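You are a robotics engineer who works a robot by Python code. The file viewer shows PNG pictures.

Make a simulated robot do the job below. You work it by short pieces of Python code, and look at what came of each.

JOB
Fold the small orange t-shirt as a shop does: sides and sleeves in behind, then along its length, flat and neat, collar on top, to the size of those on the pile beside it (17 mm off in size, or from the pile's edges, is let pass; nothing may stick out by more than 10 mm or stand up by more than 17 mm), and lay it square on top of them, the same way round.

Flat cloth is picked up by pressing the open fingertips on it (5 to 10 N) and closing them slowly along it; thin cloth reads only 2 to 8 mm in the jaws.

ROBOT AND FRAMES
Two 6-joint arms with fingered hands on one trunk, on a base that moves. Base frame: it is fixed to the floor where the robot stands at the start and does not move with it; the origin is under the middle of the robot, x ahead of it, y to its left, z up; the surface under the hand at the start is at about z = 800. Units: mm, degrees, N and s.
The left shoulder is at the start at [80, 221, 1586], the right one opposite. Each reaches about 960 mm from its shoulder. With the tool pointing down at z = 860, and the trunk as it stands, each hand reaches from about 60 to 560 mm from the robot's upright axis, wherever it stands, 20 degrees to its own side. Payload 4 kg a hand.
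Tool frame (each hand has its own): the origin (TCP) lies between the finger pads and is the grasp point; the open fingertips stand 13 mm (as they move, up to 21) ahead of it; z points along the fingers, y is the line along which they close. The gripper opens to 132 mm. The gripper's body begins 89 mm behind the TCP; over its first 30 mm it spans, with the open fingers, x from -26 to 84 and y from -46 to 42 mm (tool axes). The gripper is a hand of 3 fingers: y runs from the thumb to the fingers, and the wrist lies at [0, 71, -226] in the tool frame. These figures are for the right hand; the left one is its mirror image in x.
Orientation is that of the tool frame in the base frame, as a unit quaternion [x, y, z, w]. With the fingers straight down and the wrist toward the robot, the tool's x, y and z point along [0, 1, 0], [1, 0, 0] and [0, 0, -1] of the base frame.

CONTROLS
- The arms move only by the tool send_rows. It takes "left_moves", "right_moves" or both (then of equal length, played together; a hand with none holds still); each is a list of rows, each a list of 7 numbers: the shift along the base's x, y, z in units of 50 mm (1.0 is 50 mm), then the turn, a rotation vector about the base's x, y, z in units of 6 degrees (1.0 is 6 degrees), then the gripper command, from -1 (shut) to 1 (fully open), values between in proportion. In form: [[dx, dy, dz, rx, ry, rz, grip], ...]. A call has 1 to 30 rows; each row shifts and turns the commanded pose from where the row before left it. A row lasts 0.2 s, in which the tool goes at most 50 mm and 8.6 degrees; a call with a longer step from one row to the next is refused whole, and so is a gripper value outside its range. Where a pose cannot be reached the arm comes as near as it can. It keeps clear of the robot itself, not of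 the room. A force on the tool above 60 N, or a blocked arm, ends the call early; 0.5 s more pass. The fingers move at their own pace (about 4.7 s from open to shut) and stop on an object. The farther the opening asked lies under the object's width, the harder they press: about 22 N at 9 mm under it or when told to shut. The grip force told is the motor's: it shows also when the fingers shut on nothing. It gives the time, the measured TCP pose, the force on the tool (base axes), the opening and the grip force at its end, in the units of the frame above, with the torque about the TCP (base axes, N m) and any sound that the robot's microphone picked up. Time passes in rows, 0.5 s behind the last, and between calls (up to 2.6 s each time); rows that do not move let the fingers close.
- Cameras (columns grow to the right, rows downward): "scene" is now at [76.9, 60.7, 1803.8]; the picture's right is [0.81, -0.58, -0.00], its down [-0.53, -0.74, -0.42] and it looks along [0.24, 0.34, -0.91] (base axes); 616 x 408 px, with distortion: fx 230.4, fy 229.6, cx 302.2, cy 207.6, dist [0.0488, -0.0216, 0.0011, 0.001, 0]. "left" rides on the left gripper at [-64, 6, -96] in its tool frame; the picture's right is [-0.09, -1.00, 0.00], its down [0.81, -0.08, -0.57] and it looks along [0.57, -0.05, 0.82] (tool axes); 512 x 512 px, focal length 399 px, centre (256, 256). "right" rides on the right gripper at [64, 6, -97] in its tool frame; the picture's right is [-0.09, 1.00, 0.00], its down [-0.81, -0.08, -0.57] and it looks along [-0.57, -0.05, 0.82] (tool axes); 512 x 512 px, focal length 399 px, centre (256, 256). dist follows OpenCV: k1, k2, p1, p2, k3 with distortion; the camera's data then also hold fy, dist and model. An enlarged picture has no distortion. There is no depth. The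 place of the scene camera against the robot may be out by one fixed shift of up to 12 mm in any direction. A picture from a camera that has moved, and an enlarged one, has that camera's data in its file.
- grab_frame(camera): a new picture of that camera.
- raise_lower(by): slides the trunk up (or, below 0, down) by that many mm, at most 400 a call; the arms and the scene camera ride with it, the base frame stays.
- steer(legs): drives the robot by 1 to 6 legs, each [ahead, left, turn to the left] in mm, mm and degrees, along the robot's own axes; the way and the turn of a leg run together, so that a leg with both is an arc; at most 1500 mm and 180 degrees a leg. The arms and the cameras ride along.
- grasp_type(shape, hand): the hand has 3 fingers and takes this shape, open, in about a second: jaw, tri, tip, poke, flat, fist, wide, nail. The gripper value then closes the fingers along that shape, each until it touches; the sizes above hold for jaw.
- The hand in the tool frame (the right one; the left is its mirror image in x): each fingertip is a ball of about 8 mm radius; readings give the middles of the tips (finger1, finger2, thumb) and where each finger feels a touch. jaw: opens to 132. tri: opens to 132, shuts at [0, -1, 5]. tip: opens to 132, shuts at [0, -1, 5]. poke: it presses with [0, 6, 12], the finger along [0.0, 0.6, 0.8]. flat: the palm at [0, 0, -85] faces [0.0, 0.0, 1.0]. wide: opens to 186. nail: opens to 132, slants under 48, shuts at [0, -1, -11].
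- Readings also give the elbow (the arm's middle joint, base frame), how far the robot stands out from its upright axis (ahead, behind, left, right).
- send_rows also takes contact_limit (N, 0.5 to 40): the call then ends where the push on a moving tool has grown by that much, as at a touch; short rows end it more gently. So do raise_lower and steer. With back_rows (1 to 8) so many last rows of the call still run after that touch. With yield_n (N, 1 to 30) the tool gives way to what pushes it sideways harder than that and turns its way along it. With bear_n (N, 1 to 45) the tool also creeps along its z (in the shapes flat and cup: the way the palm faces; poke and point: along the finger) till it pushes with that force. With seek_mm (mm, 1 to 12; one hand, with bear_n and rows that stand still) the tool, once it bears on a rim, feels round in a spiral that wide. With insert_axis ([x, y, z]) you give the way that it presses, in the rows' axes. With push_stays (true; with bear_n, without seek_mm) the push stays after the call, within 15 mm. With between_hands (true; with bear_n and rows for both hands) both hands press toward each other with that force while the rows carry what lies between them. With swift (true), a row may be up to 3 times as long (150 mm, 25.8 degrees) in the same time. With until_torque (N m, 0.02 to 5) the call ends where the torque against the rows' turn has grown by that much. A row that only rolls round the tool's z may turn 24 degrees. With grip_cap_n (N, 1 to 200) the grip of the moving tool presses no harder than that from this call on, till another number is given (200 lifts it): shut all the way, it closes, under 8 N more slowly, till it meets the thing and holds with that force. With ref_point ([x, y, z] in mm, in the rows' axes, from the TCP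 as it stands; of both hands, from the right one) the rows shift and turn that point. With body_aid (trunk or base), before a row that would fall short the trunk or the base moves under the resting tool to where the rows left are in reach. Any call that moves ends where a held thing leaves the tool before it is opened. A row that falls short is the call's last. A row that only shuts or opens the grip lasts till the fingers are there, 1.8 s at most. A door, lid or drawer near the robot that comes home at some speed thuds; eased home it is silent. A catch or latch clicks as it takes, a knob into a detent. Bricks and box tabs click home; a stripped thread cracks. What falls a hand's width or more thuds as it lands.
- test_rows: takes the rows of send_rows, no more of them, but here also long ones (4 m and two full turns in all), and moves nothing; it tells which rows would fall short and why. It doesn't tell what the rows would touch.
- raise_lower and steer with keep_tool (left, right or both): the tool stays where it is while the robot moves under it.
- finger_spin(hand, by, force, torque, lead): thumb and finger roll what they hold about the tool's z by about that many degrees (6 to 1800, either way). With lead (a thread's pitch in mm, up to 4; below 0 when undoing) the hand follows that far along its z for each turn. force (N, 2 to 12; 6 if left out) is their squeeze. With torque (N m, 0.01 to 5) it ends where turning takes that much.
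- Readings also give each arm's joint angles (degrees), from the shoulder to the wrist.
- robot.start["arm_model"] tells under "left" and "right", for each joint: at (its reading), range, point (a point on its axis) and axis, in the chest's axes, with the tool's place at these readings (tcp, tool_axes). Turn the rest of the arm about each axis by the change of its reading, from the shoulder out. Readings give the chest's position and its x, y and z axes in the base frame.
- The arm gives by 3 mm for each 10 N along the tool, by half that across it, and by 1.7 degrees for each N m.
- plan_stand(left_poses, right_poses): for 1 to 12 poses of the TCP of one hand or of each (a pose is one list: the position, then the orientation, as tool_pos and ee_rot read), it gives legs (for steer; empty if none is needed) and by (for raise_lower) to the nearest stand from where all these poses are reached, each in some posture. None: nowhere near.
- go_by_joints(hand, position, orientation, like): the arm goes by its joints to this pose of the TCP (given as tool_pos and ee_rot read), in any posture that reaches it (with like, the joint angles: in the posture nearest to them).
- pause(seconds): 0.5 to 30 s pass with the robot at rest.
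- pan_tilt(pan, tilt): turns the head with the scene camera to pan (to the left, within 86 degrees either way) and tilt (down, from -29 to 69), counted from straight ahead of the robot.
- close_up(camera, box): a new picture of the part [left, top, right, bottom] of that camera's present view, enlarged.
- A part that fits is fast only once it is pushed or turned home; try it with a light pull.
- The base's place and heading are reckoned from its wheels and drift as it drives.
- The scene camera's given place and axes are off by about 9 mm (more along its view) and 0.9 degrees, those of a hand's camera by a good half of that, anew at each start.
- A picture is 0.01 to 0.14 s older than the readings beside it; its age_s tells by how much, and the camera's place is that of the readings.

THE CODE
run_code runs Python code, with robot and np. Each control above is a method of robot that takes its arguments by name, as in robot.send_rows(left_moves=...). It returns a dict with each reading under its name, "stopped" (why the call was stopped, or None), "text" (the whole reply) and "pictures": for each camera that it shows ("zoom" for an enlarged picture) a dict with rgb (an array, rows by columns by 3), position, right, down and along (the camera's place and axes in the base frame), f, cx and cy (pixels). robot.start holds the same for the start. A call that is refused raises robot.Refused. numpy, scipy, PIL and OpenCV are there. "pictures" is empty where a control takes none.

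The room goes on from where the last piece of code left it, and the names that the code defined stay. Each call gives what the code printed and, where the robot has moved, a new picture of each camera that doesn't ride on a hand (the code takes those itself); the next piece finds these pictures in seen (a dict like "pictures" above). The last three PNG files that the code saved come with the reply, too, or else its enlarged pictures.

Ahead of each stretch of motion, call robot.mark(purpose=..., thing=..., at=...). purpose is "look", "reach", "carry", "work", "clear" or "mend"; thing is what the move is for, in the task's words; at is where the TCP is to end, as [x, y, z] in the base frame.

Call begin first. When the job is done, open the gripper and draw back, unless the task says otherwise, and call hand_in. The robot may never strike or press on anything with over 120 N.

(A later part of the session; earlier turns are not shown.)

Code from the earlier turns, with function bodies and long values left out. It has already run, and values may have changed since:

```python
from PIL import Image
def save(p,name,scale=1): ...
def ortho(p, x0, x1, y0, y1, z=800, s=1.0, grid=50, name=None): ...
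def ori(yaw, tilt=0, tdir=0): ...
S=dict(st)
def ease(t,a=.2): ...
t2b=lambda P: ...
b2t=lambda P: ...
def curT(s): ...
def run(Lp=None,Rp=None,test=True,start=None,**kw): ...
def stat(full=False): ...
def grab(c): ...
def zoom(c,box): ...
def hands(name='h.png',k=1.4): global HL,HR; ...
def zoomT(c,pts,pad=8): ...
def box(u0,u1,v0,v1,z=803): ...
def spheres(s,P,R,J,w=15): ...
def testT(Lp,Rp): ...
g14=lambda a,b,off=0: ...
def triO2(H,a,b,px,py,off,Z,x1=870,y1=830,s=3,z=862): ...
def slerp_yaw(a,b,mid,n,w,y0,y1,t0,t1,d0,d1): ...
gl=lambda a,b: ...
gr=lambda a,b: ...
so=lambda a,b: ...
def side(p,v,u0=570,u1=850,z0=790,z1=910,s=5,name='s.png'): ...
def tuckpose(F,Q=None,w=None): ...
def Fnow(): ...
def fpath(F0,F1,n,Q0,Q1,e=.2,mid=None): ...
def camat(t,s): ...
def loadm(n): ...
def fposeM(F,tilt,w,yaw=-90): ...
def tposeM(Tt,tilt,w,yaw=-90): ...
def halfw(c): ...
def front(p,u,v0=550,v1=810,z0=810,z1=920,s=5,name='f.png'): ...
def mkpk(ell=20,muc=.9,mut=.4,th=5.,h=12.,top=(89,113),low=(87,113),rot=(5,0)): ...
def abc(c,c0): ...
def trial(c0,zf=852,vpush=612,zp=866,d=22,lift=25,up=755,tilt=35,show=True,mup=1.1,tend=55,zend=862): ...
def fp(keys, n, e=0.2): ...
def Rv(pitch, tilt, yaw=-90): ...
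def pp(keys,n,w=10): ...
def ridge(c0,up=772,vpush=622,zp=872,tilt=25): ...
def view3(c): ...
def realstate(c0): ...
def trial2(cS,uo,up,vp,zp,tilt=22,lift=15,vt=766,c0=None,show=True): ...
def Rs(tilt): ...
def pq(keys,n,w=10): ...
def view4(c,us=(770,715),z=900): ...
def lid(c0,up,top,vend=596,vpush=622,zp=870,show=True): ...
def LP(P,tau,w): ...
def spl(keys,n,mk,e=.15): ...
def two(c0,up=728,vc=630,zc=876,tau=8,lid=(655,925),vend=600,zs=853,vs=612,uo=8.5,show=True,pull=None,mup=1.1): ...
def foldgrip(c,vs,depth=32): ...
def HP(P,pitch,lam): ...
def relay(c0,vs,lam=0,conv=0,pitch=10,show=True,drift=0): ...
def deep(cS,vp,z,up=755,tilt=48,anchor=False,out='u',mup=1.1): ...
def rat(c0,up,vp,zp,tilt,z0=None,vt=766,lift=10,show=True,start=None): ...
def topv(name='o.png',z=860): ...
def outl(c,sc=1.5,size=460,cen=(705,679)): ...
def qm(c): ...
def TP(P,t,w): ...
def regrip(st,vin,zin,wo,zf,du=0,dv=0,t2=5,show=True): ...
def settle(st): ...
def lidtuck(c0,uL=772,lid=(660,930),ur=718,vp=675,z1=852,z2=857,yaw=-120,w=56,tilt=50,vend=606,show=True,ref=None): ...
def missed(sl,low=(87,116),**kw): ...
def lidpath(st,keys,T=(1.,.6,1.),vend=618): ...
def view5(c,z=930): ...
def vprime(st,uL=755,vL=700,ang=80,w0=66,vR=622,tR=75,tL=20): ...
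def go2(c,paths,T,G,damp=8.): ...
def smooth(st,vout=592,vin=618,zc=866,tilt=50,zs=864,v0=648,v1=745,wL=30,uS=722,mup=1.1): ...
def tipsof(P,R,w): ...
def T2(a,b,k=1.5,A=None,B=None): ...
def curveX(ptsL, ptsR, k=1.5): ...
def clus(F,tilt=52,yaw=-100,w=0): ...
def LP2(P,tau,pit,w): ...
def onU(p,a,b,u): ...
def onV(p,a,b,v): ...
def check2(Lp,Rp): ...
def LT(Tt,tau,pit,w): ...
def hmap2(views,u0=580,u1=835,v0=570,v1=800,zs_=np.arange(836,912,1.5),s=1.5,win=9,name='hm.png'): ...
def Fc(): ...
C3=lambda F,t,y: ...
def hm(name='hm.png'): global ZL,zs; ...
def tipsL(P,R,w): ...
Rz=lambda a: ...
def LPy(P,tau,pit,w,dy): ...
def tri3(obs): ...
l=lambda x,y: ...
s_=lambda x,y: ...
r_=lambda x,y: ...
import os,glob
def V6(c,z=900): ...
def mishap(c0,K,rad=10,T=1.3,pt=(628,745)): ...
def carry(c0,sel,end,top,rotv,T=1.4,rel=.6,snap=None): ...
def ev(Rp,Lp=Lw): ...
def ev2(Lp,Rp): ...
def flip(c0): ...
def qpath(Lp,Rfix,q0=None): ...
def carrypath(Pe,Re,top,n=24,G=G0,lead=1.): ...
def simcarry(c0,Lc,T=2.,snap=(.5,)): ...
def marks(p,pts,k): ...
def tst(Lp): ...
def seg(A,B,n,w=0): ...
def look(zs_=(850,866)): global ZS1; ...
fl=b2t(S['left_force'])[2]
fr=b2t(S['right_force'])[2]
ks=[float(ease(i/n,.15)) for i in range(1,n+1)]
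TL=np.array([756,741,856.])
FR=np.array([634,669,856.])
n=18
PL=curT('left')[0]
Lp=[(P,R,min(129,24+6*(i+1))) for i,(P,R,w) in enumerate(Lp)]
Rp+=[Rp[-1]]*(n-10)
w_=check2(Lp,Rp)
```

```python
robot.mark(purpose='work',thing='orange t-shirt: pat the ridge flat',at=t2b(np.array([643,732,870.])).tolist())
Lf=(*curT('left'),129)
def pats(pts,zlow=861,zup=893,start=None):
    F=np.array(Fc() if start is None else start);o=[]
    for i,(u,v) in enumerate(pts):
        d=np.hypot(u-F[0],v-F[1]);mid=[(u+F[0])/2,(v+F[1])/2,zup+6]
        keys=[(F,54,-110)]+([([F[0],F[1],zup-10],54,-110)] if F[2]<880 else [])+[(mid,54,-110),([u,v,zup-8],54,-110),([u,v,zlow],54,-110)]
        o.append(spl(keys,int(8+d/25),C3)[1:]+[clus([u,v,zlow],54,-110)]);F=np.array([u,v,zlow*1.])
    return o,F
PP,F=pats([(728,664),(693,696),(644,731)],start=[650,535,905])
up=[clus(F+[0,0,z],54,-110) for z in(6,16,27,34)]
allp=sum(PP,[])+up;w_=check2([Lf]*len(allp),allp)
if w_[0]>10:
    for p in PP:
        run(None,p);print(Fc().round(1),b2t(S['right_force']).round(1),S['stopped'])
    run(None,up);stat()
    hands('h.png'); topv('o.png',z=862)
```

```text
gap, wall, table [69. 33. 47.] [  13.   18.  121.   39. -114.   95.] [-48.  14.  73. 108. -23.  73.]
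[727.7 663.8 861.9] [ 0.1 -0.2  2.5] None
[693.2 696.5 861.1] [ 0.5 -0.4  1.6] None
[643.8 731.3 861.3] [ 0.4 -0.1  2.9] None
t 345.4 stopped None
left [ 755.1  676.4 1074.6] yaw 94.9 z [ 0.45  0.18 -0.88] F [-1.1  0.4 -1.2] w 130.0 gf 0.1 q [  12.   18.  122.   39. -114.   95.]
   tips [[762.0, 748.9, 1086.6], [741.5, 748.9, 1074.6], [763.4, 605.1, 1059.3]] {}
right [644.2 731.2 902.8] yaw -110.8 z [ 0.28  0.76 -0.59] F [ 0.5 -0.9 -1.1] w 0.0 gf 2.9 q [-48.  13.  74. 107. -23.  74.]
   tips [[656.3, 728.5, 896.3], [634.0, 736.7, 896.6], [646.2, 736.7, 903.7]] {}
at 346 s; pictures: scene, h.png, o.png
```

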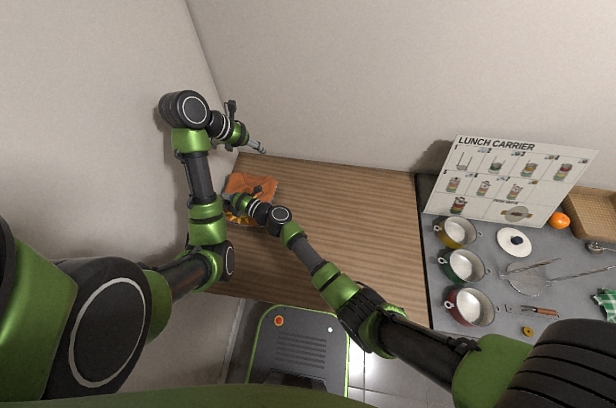

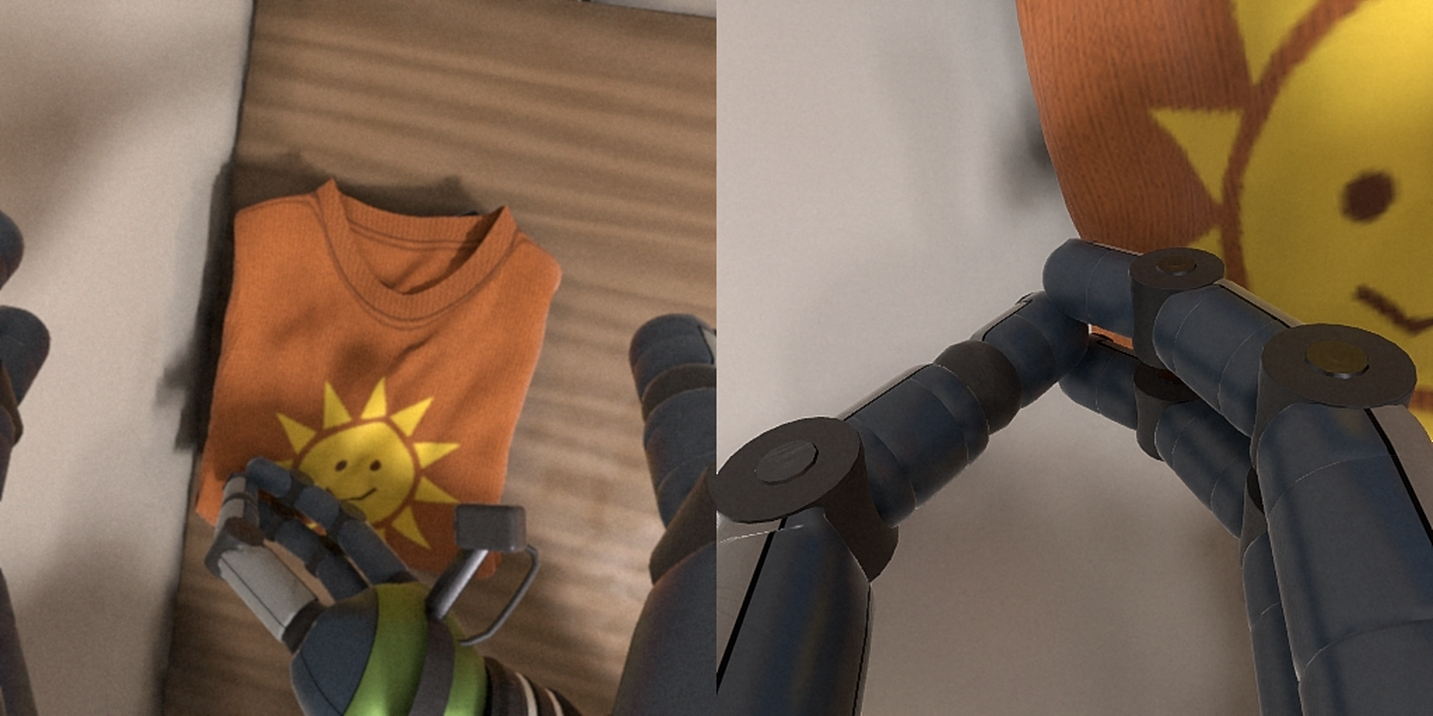

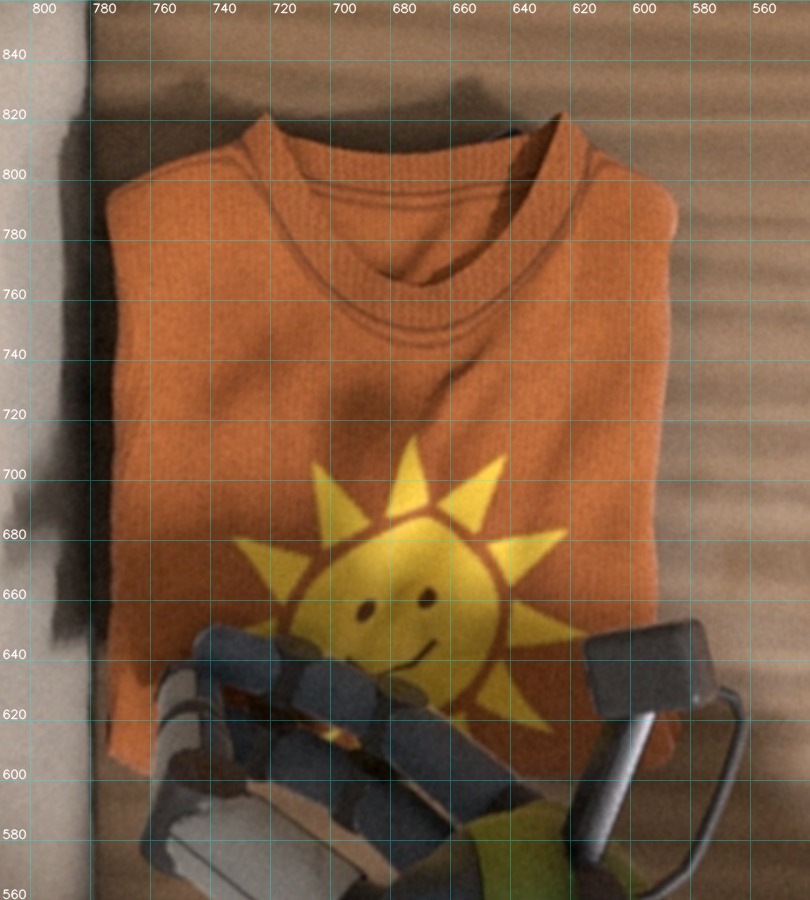

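```python
PP,F=pats([(636,760),(690,762),(694,636)],start=F+[0,0,34])
up=[clus(F+[0,0,z],54,-110) for z in(6,16,27,34)]
allp=sum(PP,[])+up;w_=check2([Lf]*len(allp),allp)
print(max((lambda c:(c[0][:18,1]+c[1][:18]).max())(spheres('right',P,R,np.zeros((6,3)),8)) for P,R,w in allp))
if w_[0]>10:
    for p in PP:
        run(None,p);print(Fc().round(1),b2t(S['right_force']).round(1),S['stopped'])
    run(None,up);stat()
    hands('h.png'); topv('o.png',z=862)
```

```text
gap, wall, table [75. 33. 47.] [  13.   18.  121.   39. -114.   95.] [-34.  10.  78.  99. -36.  81.]
779.5262946843113
[636.  760.2 862.5] [-0.   0.9  1.9] None
[690.4 761.7 861.3] [-0.3 -0.4  2.9] None
[693.7 635.9 861.2] [ 0.6 -1.1  3.1] None
t 355.5 stopped None
left [ 755.1  676.2 1074.6] yaw 94.9 z [ 0.45  0.18 -0.88] F [-1.2 -0.  -0.8] w 130.0 gf 0.1 q [  12.   18.  122.   39. -114.   95.]
   tips [[762.0, 748.7, 1086.6], [741.5, 748.7, 1074.6], [763.4, 604.8, 1059.3]] {}
right [694.2 637.  902.9] yaw -110.1 z [ 0.28  0.76 -0.59] F [ 0.3 -0.7 -0.7] w 0.0 gf 2.9 q [-35.   9.  79.  99. -36.  82.]
   tips [[706.8, 634.4, 897.1], [684.0, 643.3, 896.5], [695.7, 642.3, 903.9]] {}
at 356 s; pictures: scene, h.png, o.png
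```

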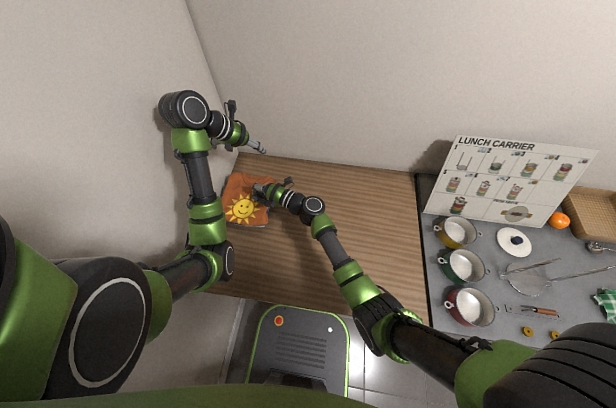

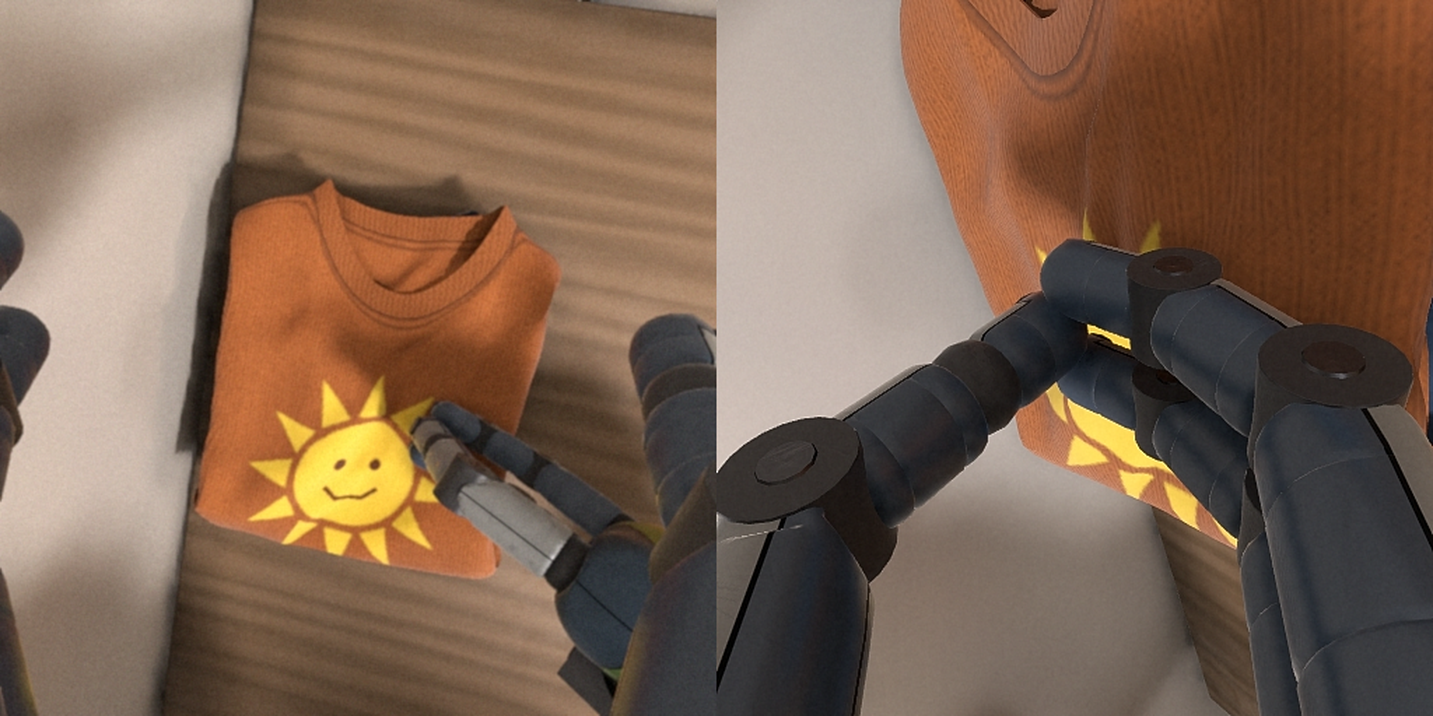

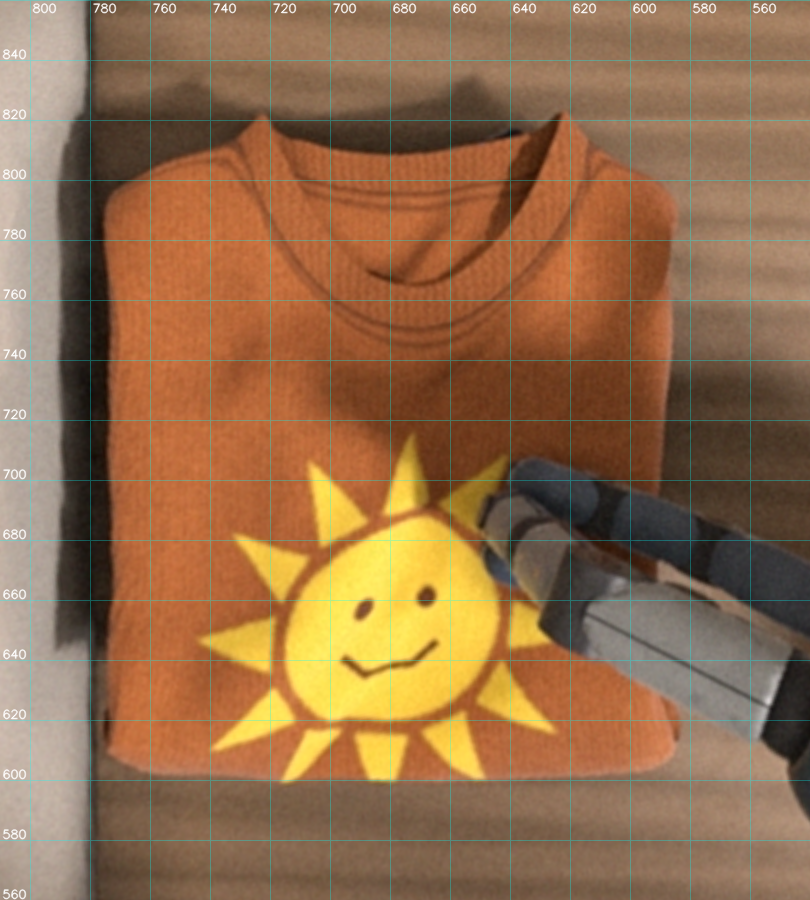

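```python
robot.mark(purpose='clear',thing='orange t-shirt',at=t2b(np.array([620,400,965.])).tolist())
PR,QR=curT('right');n=22
RT_=lambda P,t,y:(np.array(P,float),ori(y,t,y+180),0)
Rp=spl([(PR,54,-110),([680,580,925],54,-110),([650,490,950],54,-110),([620,400,965],54,-110)],n,RT_)[1:]
Rp=[(P,R,0 if i<5 else 132) for i,(P,R,w) in enumerate(Rp)]
w_=check2([Lf]*n,[(P,R,max(0,min(132,(i-4)*6))) for i,(P,R,w) in enumerate(Rp)])
if w_[0]>10:
    run(None,Rp,grip_cap_n=200);stat()
    hands('h.png'); topv('o.png',z=862); R_=hm('hm.png')
```

```text
gap, wall, table [93. 33. 80.] [  13.   18.  121.   39. -114.   95.] [ -3. -14. 114.  90. -67.  99.]
t 360.9 stopped None
left [ 755.2  675.6 1074.7] yaw 94.9 z [ 0.45  0.18 -0.88] F [-1.1  0.  -1.1] w 130.0 gf 0.1 q [  12.   18.  122.   39. -114.   95.]
   tips [[762.1, 748.1, 1086.7], [741.6, 748.1, 1074.7], [763.4, 604.3, 1059.4]] {}
right [620.1 399.2 965.3] yaw -110.1 z [ 0.28  0.77 -0.58] F [ 0.2 -0.5 -0.9] w 131.3 gf 0.1 q [ -2. -14. 114.  91. -68.  99.]
   tips [[617.8, 358.5, 902.2], [595.6, 366.9, 902.3], [636.3, 443.2, 1024.5]] {}
median 866.5 p90/p99 [872.5 874. ] u [595. 823.] v [582. 780.]
at 361 s; pictures: scene, h.png, o.png, hm.png
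```

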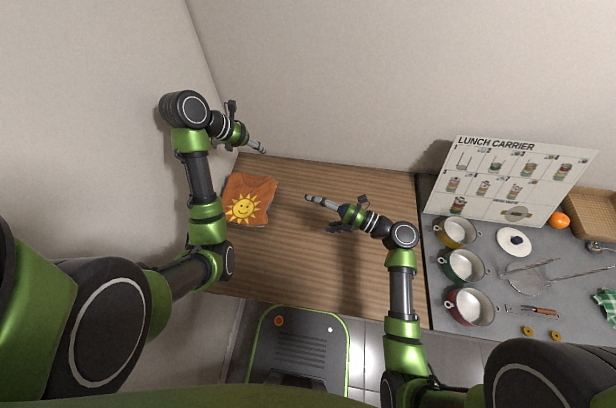

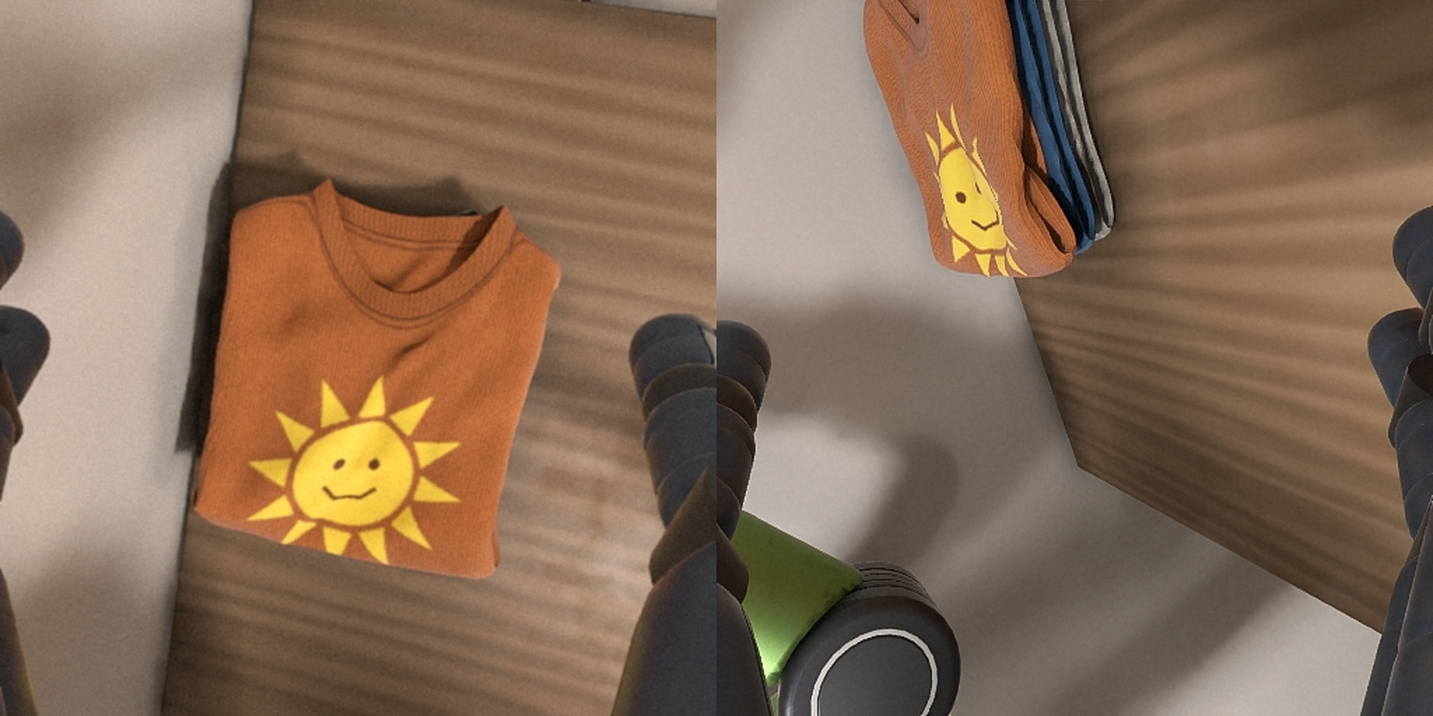

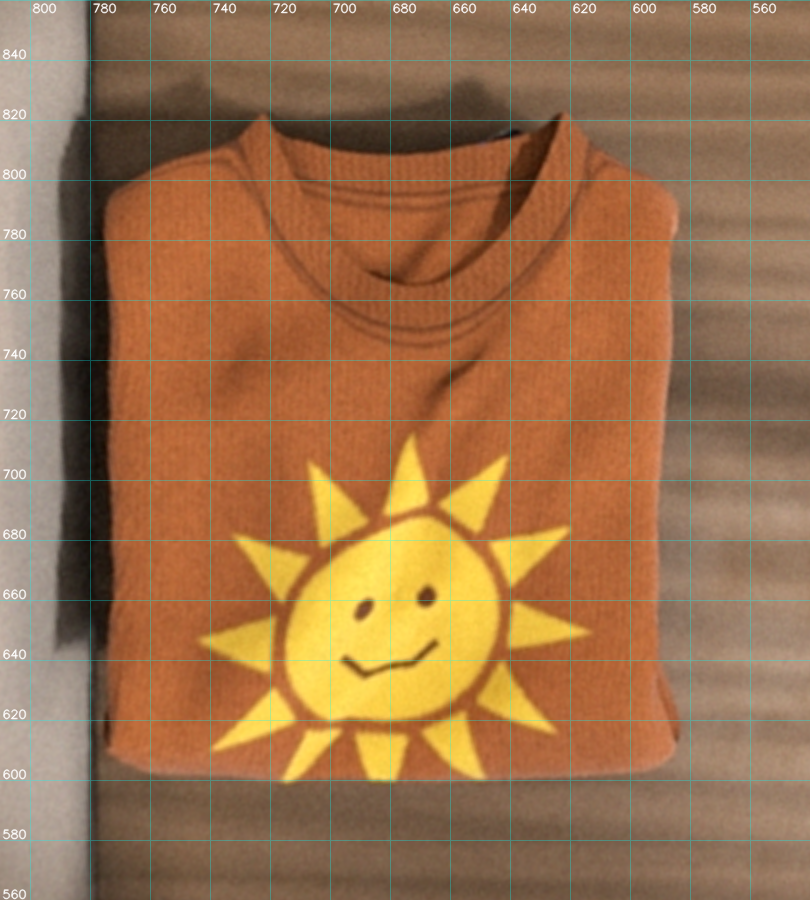

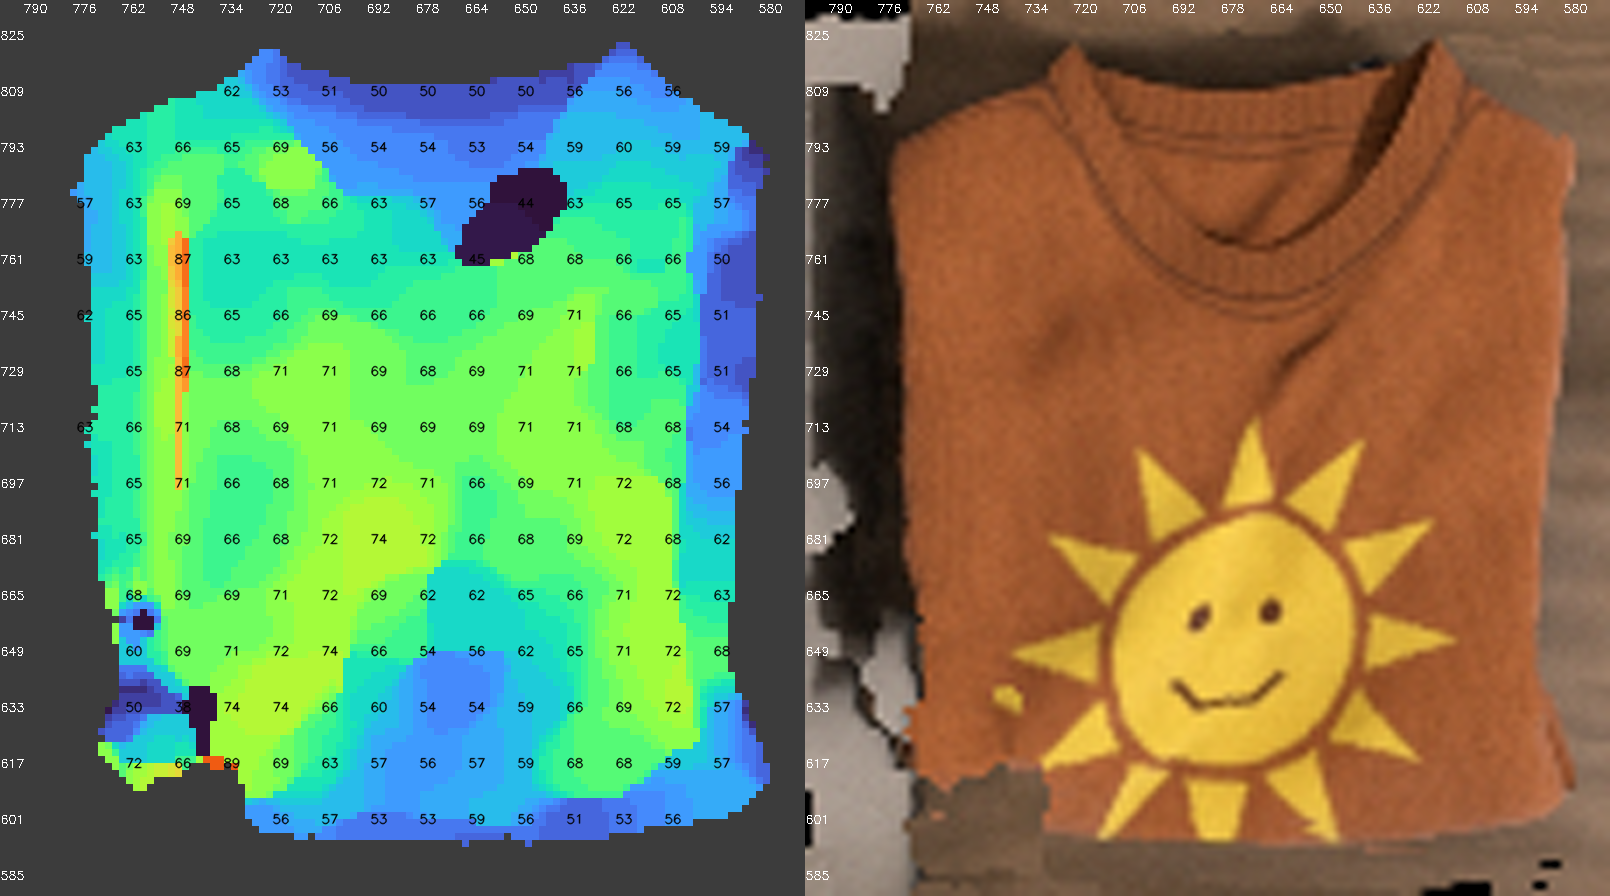

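```python
Za=zoomT('left',box(590,680,735,800,855));Zb=zoomT('left',box(590,680,570,635,855));Zc=zoomT('left',box(745,835,735,800,855));Zd=zoomT('left',box(745,835,570,635,855))
def o4(p,u0,u1,v0,v1,z,g=1.):
    ortho(p,u0,u1,v0,v1,z=z,s=7,grid=10,name='t1.png');a=np.array(Image.open('t1.png')).astype(float);os.remove('t1.png');return (255*(a/255)**g).astype(np.uint8)
Image.fromarray(np.vstack([np.hstack([o4(Zc,750,830,735,800,858,.7),o4(Zd,750,830,570,635,852)]),np.hstack([o4(Za,590,670,735,800,858,.7),o4(Zb,590,670,570,635,852)])])).save('c.png')
ZS1=zoomT('scene',box(590,835,570,790,850));save(ZS1,'s.png',1.8)
ZR2=zoom('right',[80,0,310,230]);save(ZR2,'r.png',1.8)
```

```text
at 361 s; pictures: c.png, s.png, r.png
```

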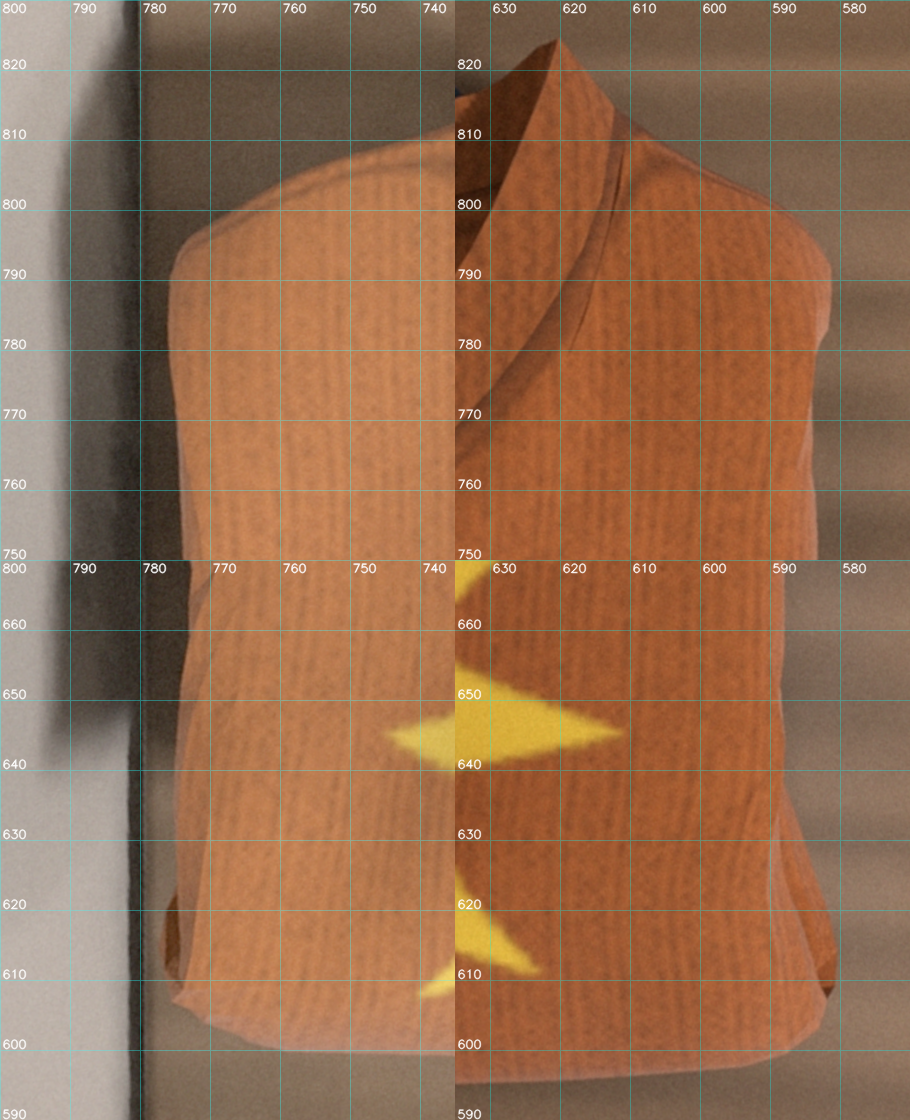

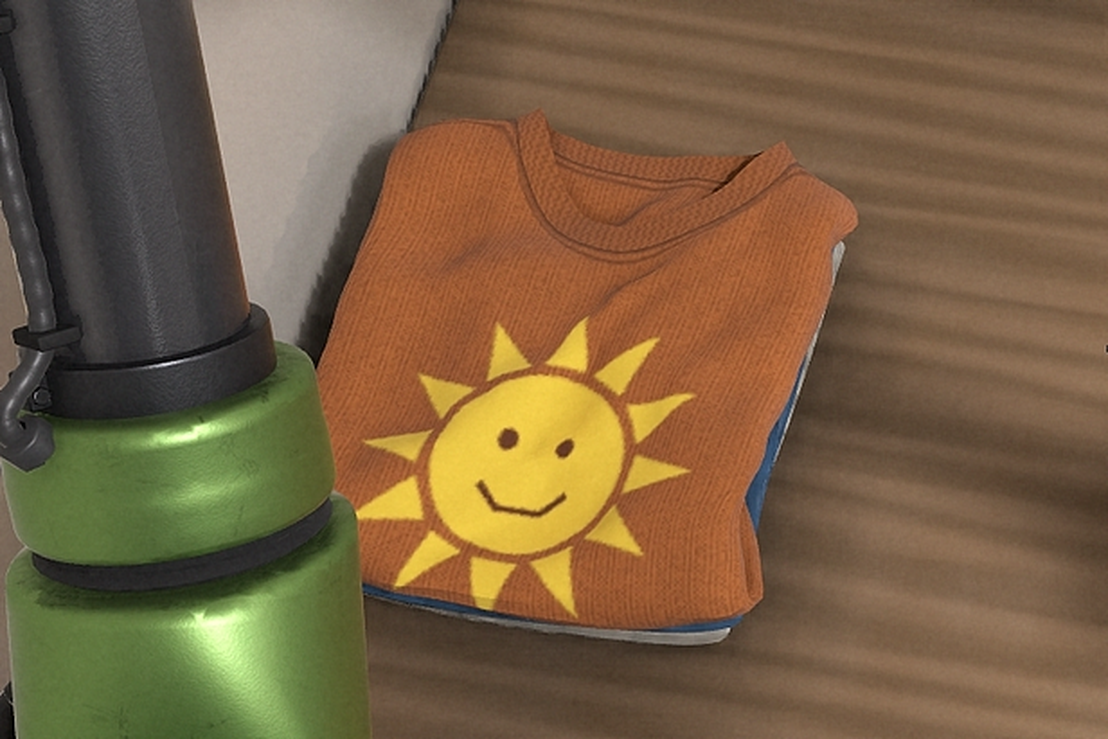

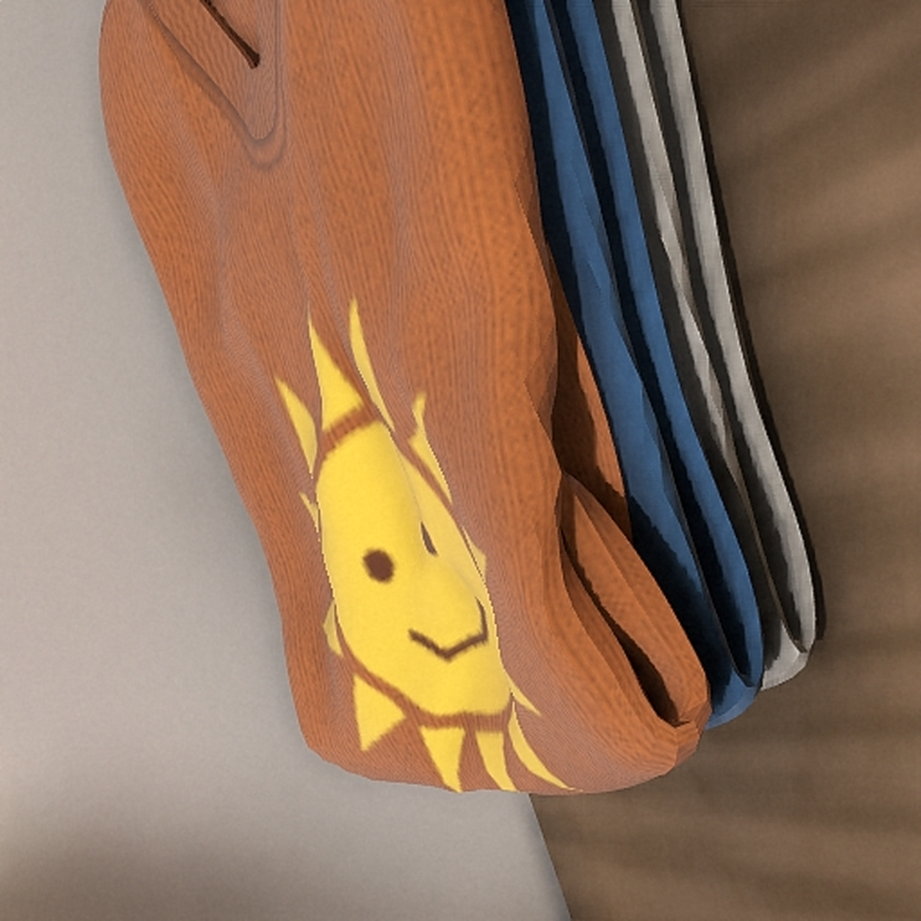

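```python
robot.mark(purpose='work',thing='orange t-shirt: tuck the corners in to the size of the pile',at=t2b(np.array([620,597,876.])).tolist())
def RF(F,tilt,yaw,w):
    R=ori(yaw,tilt,yaw+180);return (np.array(F,float)-R@[0,w/2+8,5],R,w)
th0=tipsL(*curT('left'),130)[2];PR,QR=curT('right');F0=PR+QR@[0,74,5];n=20
Lp=spl([(th0,-10,27,130),([700,660,990],-22,22,95),([640,722,925],-38,13,50),([626,738,892],-42,8,34)],n,LT)[1:]
Lp=[(P,R,max(34,130-5.6*(i+1))) for i,(P,R,w) in enumerate(Lp)]
Rp=spl([(F0,54,-110,131),([614,470,880],49,-100,85),([619,545,856],45,-92,60),([619,562,850],45,-92,60)],n,RF)[1:]
Ld=[LT([626,738,z],-42,8,34) for z in(884,876,869,864,860.5)]
Rend=RF([619,582,849.5],45,-92,60)
w_=check2(Lp+Ld+[LT([626,731,860],-42,8,34)],Rp+[Rp[-1]]*5+[Rend]);print(tipsL(*Ld[-1]).round(),tipsL(*Rend).round())
if w_[0]>10 and w_[1]>8:
    run(Lp,Rp);stat()
    run(Ld,None,contact_limit=6);stat();look()
```

```text
gap, wall, table [ 3. 18. 42.] [   5.   -5.  114.   -1. -101.   85.] [-31.   6.  84.  83. -57.  94.]
[[610. 776. 891.]
 [633. 776. 895.]
 [626. 737. 860.]] [[631. 582. 850.]
 [607. 582. 850.]
 [621. 636. 905.]]
at 361 s; pictures: none, as the robot has not moved
```

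```python
Rp=spl([(F0,54,-110,131),([614,470,880],53,-100,85),([619,545,856],52,-92,34),([619,562,850],52,-92,34)],n,RF)[1:]
Rp=[(P,R,w) for P,R,w in Rp]
Lp=spl([(th0,-10,27,130),([700,660,990],-22,22,95),([642,724,925],-36,13,50),([628,740,892],-39,8,36)],n,LT)[1:]
Lp=[(P,R,max(36,130-5.6*(i+1))) for i,(P,R,w) in enumerate(Lp)]
Ld=[LT([628,740,z],-39,8,36) for z in(884,876,869,864,860.5)]
Rend=RF([619,582,849.5],52,-92,34)
w_=check2(Lp+Ld+[LT([628,733,860],-39,8,36)],Rp+[Rp[-1]]*5+[Rend]);print(tipsL(*Ld[-1]).round(),tipsL(*Rend).round(),[round(p[2]) for p in Rp])
if w_[0]>10 and w_[1]>8:
    Rq=[(P,R,max(34,131-5.8*(i+1))) for i,(P,R,w) in enumerate(Rp)]
    run(Lp,Rq);stat()
    run(Ld,None,contact_limit=6);stat();look()
```

```text
gap, wall, table [37. 11. 40.] [   8.   -4.  114.    2. -102.   83.] [-29.   5.  80.  95. -60.  83.]
[[612. 781. 890.]
 [635. 781. 894.]
 [628. 739. 860.]] [[631. 582. 850.]
 [607. 582. 850.]
 [620. 613. 890.]] [130, 128, 125, 120, 115, 110, 104, 99, 93, 87, 80, 71, 61, 52, 43, 37, 34, 34, 34, 34]
t 365.4 stopped None
left [625.3 757.6 911.6] yaw 96.1 z [ 0.11  0.63 -0.77] F [-0.7 -0.4  0. ] w 36.4 gf 0.2 q [   9.   -3.  119.    2. -108.   82.]
   tips [[635.8, 781.9, 924.9], [611.7, 780.8, 921.9], [628.5, 739.0, 891.4]] {}
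right [619.  573.6 872.4] yaw -91.9 z [ 0.03  0.78 -0.62] F [ 0.3 -1.5 -1. ] w 33.7 gf 0.1 q [-26.   3.  83.  94. -62.  85.]
   tips [[630.9, 561.3, 849.8], [607.1, 562.4, 849.9], [619.3, 593.4, 890.1]] {}
t 367.4 stopped None
left [624.5 757.4 880.4] yaw 96.6 z [ 0.11  0.63 -0.77] F [-1.3 -0.3  2. ] w 34.7 gf 0.1 q [   9.   -4.  115.    2. -103.   82.]
   tips [[634.9, 781.8, 893.7], [610.7, 780.5, 890.7], [626.8, 740.3, 860.8]] {}
right [619.  573.6 872.4] yaw -91.9 z [ 0.03  0.78 -0.62] F [ 0.3 -1.5 -1. ] w 33.8 gf 0.1 q [-26.   3.  83.  94. -62.  85.]
   tips [[630.9, 561.3, 849.8], [607.1, 562.4, 849.9], [619.3, 593.4, 890.1]] {}
at 367 s; pictures: scene, h.png, so.png
```

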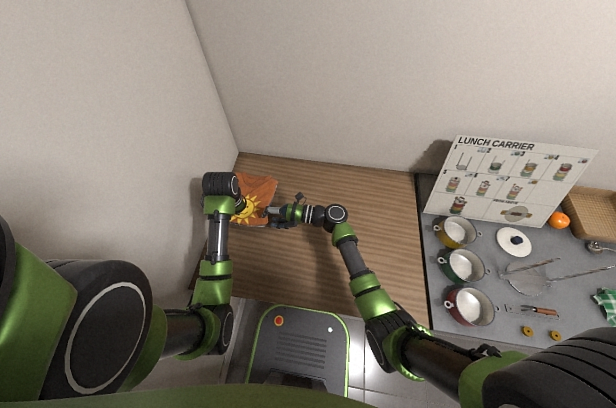

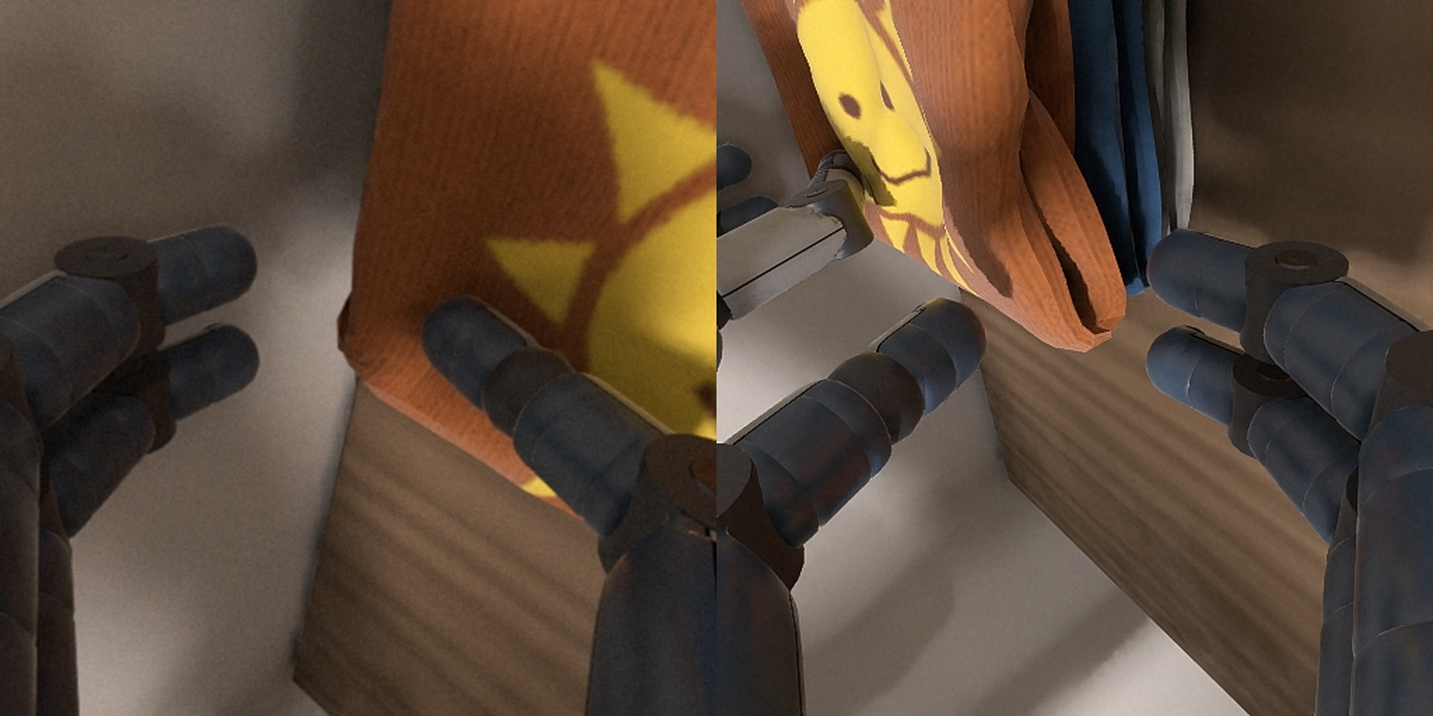

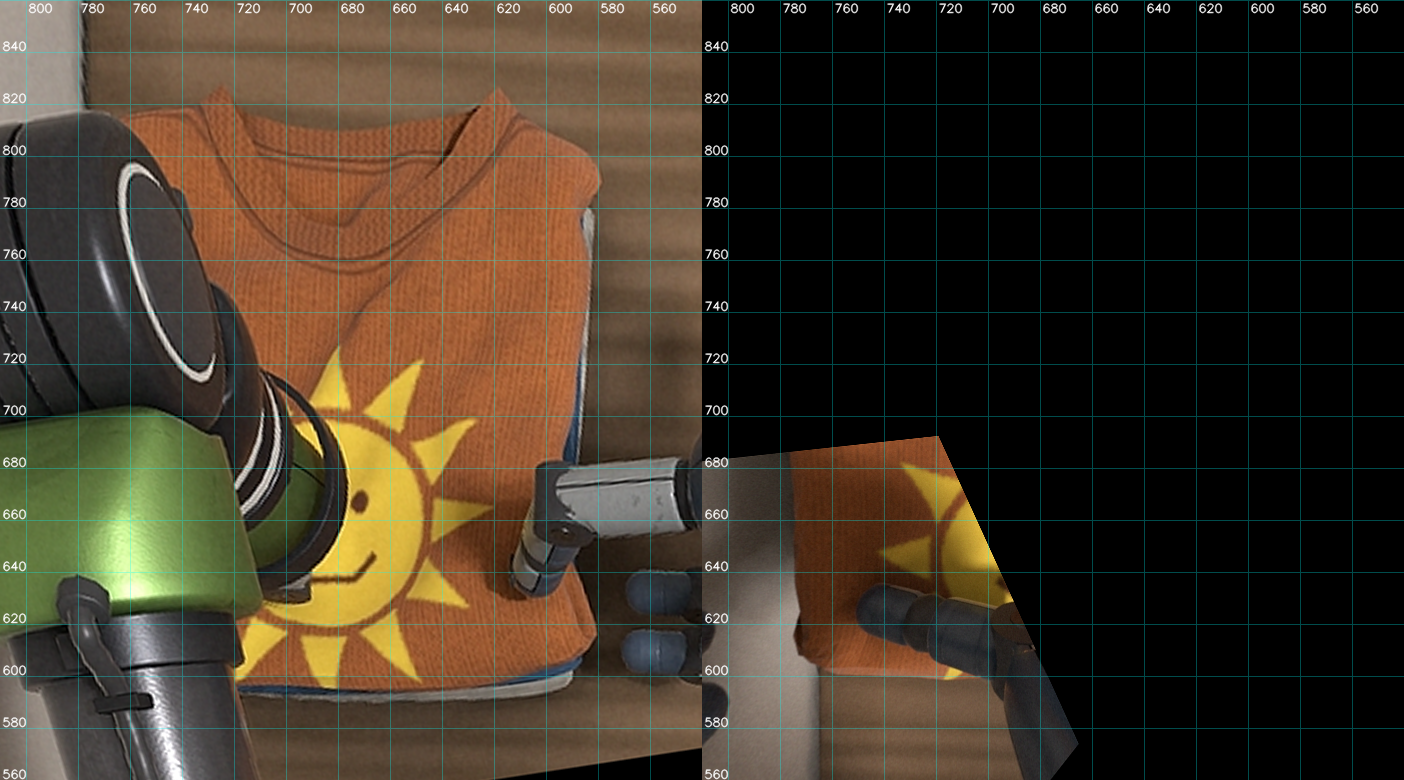

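```python
n=8;ks=[float(ease(i/n,.15)) for i in range(1,n+1)]
Rp=spl([([619,562,850],52,-92,34),([625,570,850],52,-92,34),([626,583,850],52,-92,34)],n,RF)[1:]
Lp=[LT([628,740-5*max(0,(k-.3)/.7),860.5-2*min(1,k*3)],-39,8,36) for k in ks]
w_=check2(Lp,Rp)
run(Lp,Rp,contact_limit=9);stat();look()
```

```text
gap, wall, table [39. 11. 40.] [   8.   -4.  114.    2. -102.   83.] [-28.   6.  79.  95. -60.  83.]
t 369.5 stopped None
left [625.1 754.4 878.7] yaw 96.9 z [ 0.11  0.63 -0.77] F [-1.9  2.8  5.4] w 34.8 gf 0.1 q [   8.   -4.  115.    2. -102.   83.]
   tips [[635.4, 778.7, 892.2], [611.3, 777.3, 889.2], [627.5, 737.5, 858.9]] {}
right [626.5 594.7 873.3] yaw -91.9 z [ 0.03  0.79 -0.62] F [ 1.8 -1.1 -0.7] w 33.8 gf 0.0 q [-28.   6.  80.  95. -60.  84.]
   tips [[638.4, 582.7, 850.6], [614.6, 583.7, 850.7], [626.8, 614.4, 891.2]] {}
at 370 s; pictures: scene, h.png, so.png
```

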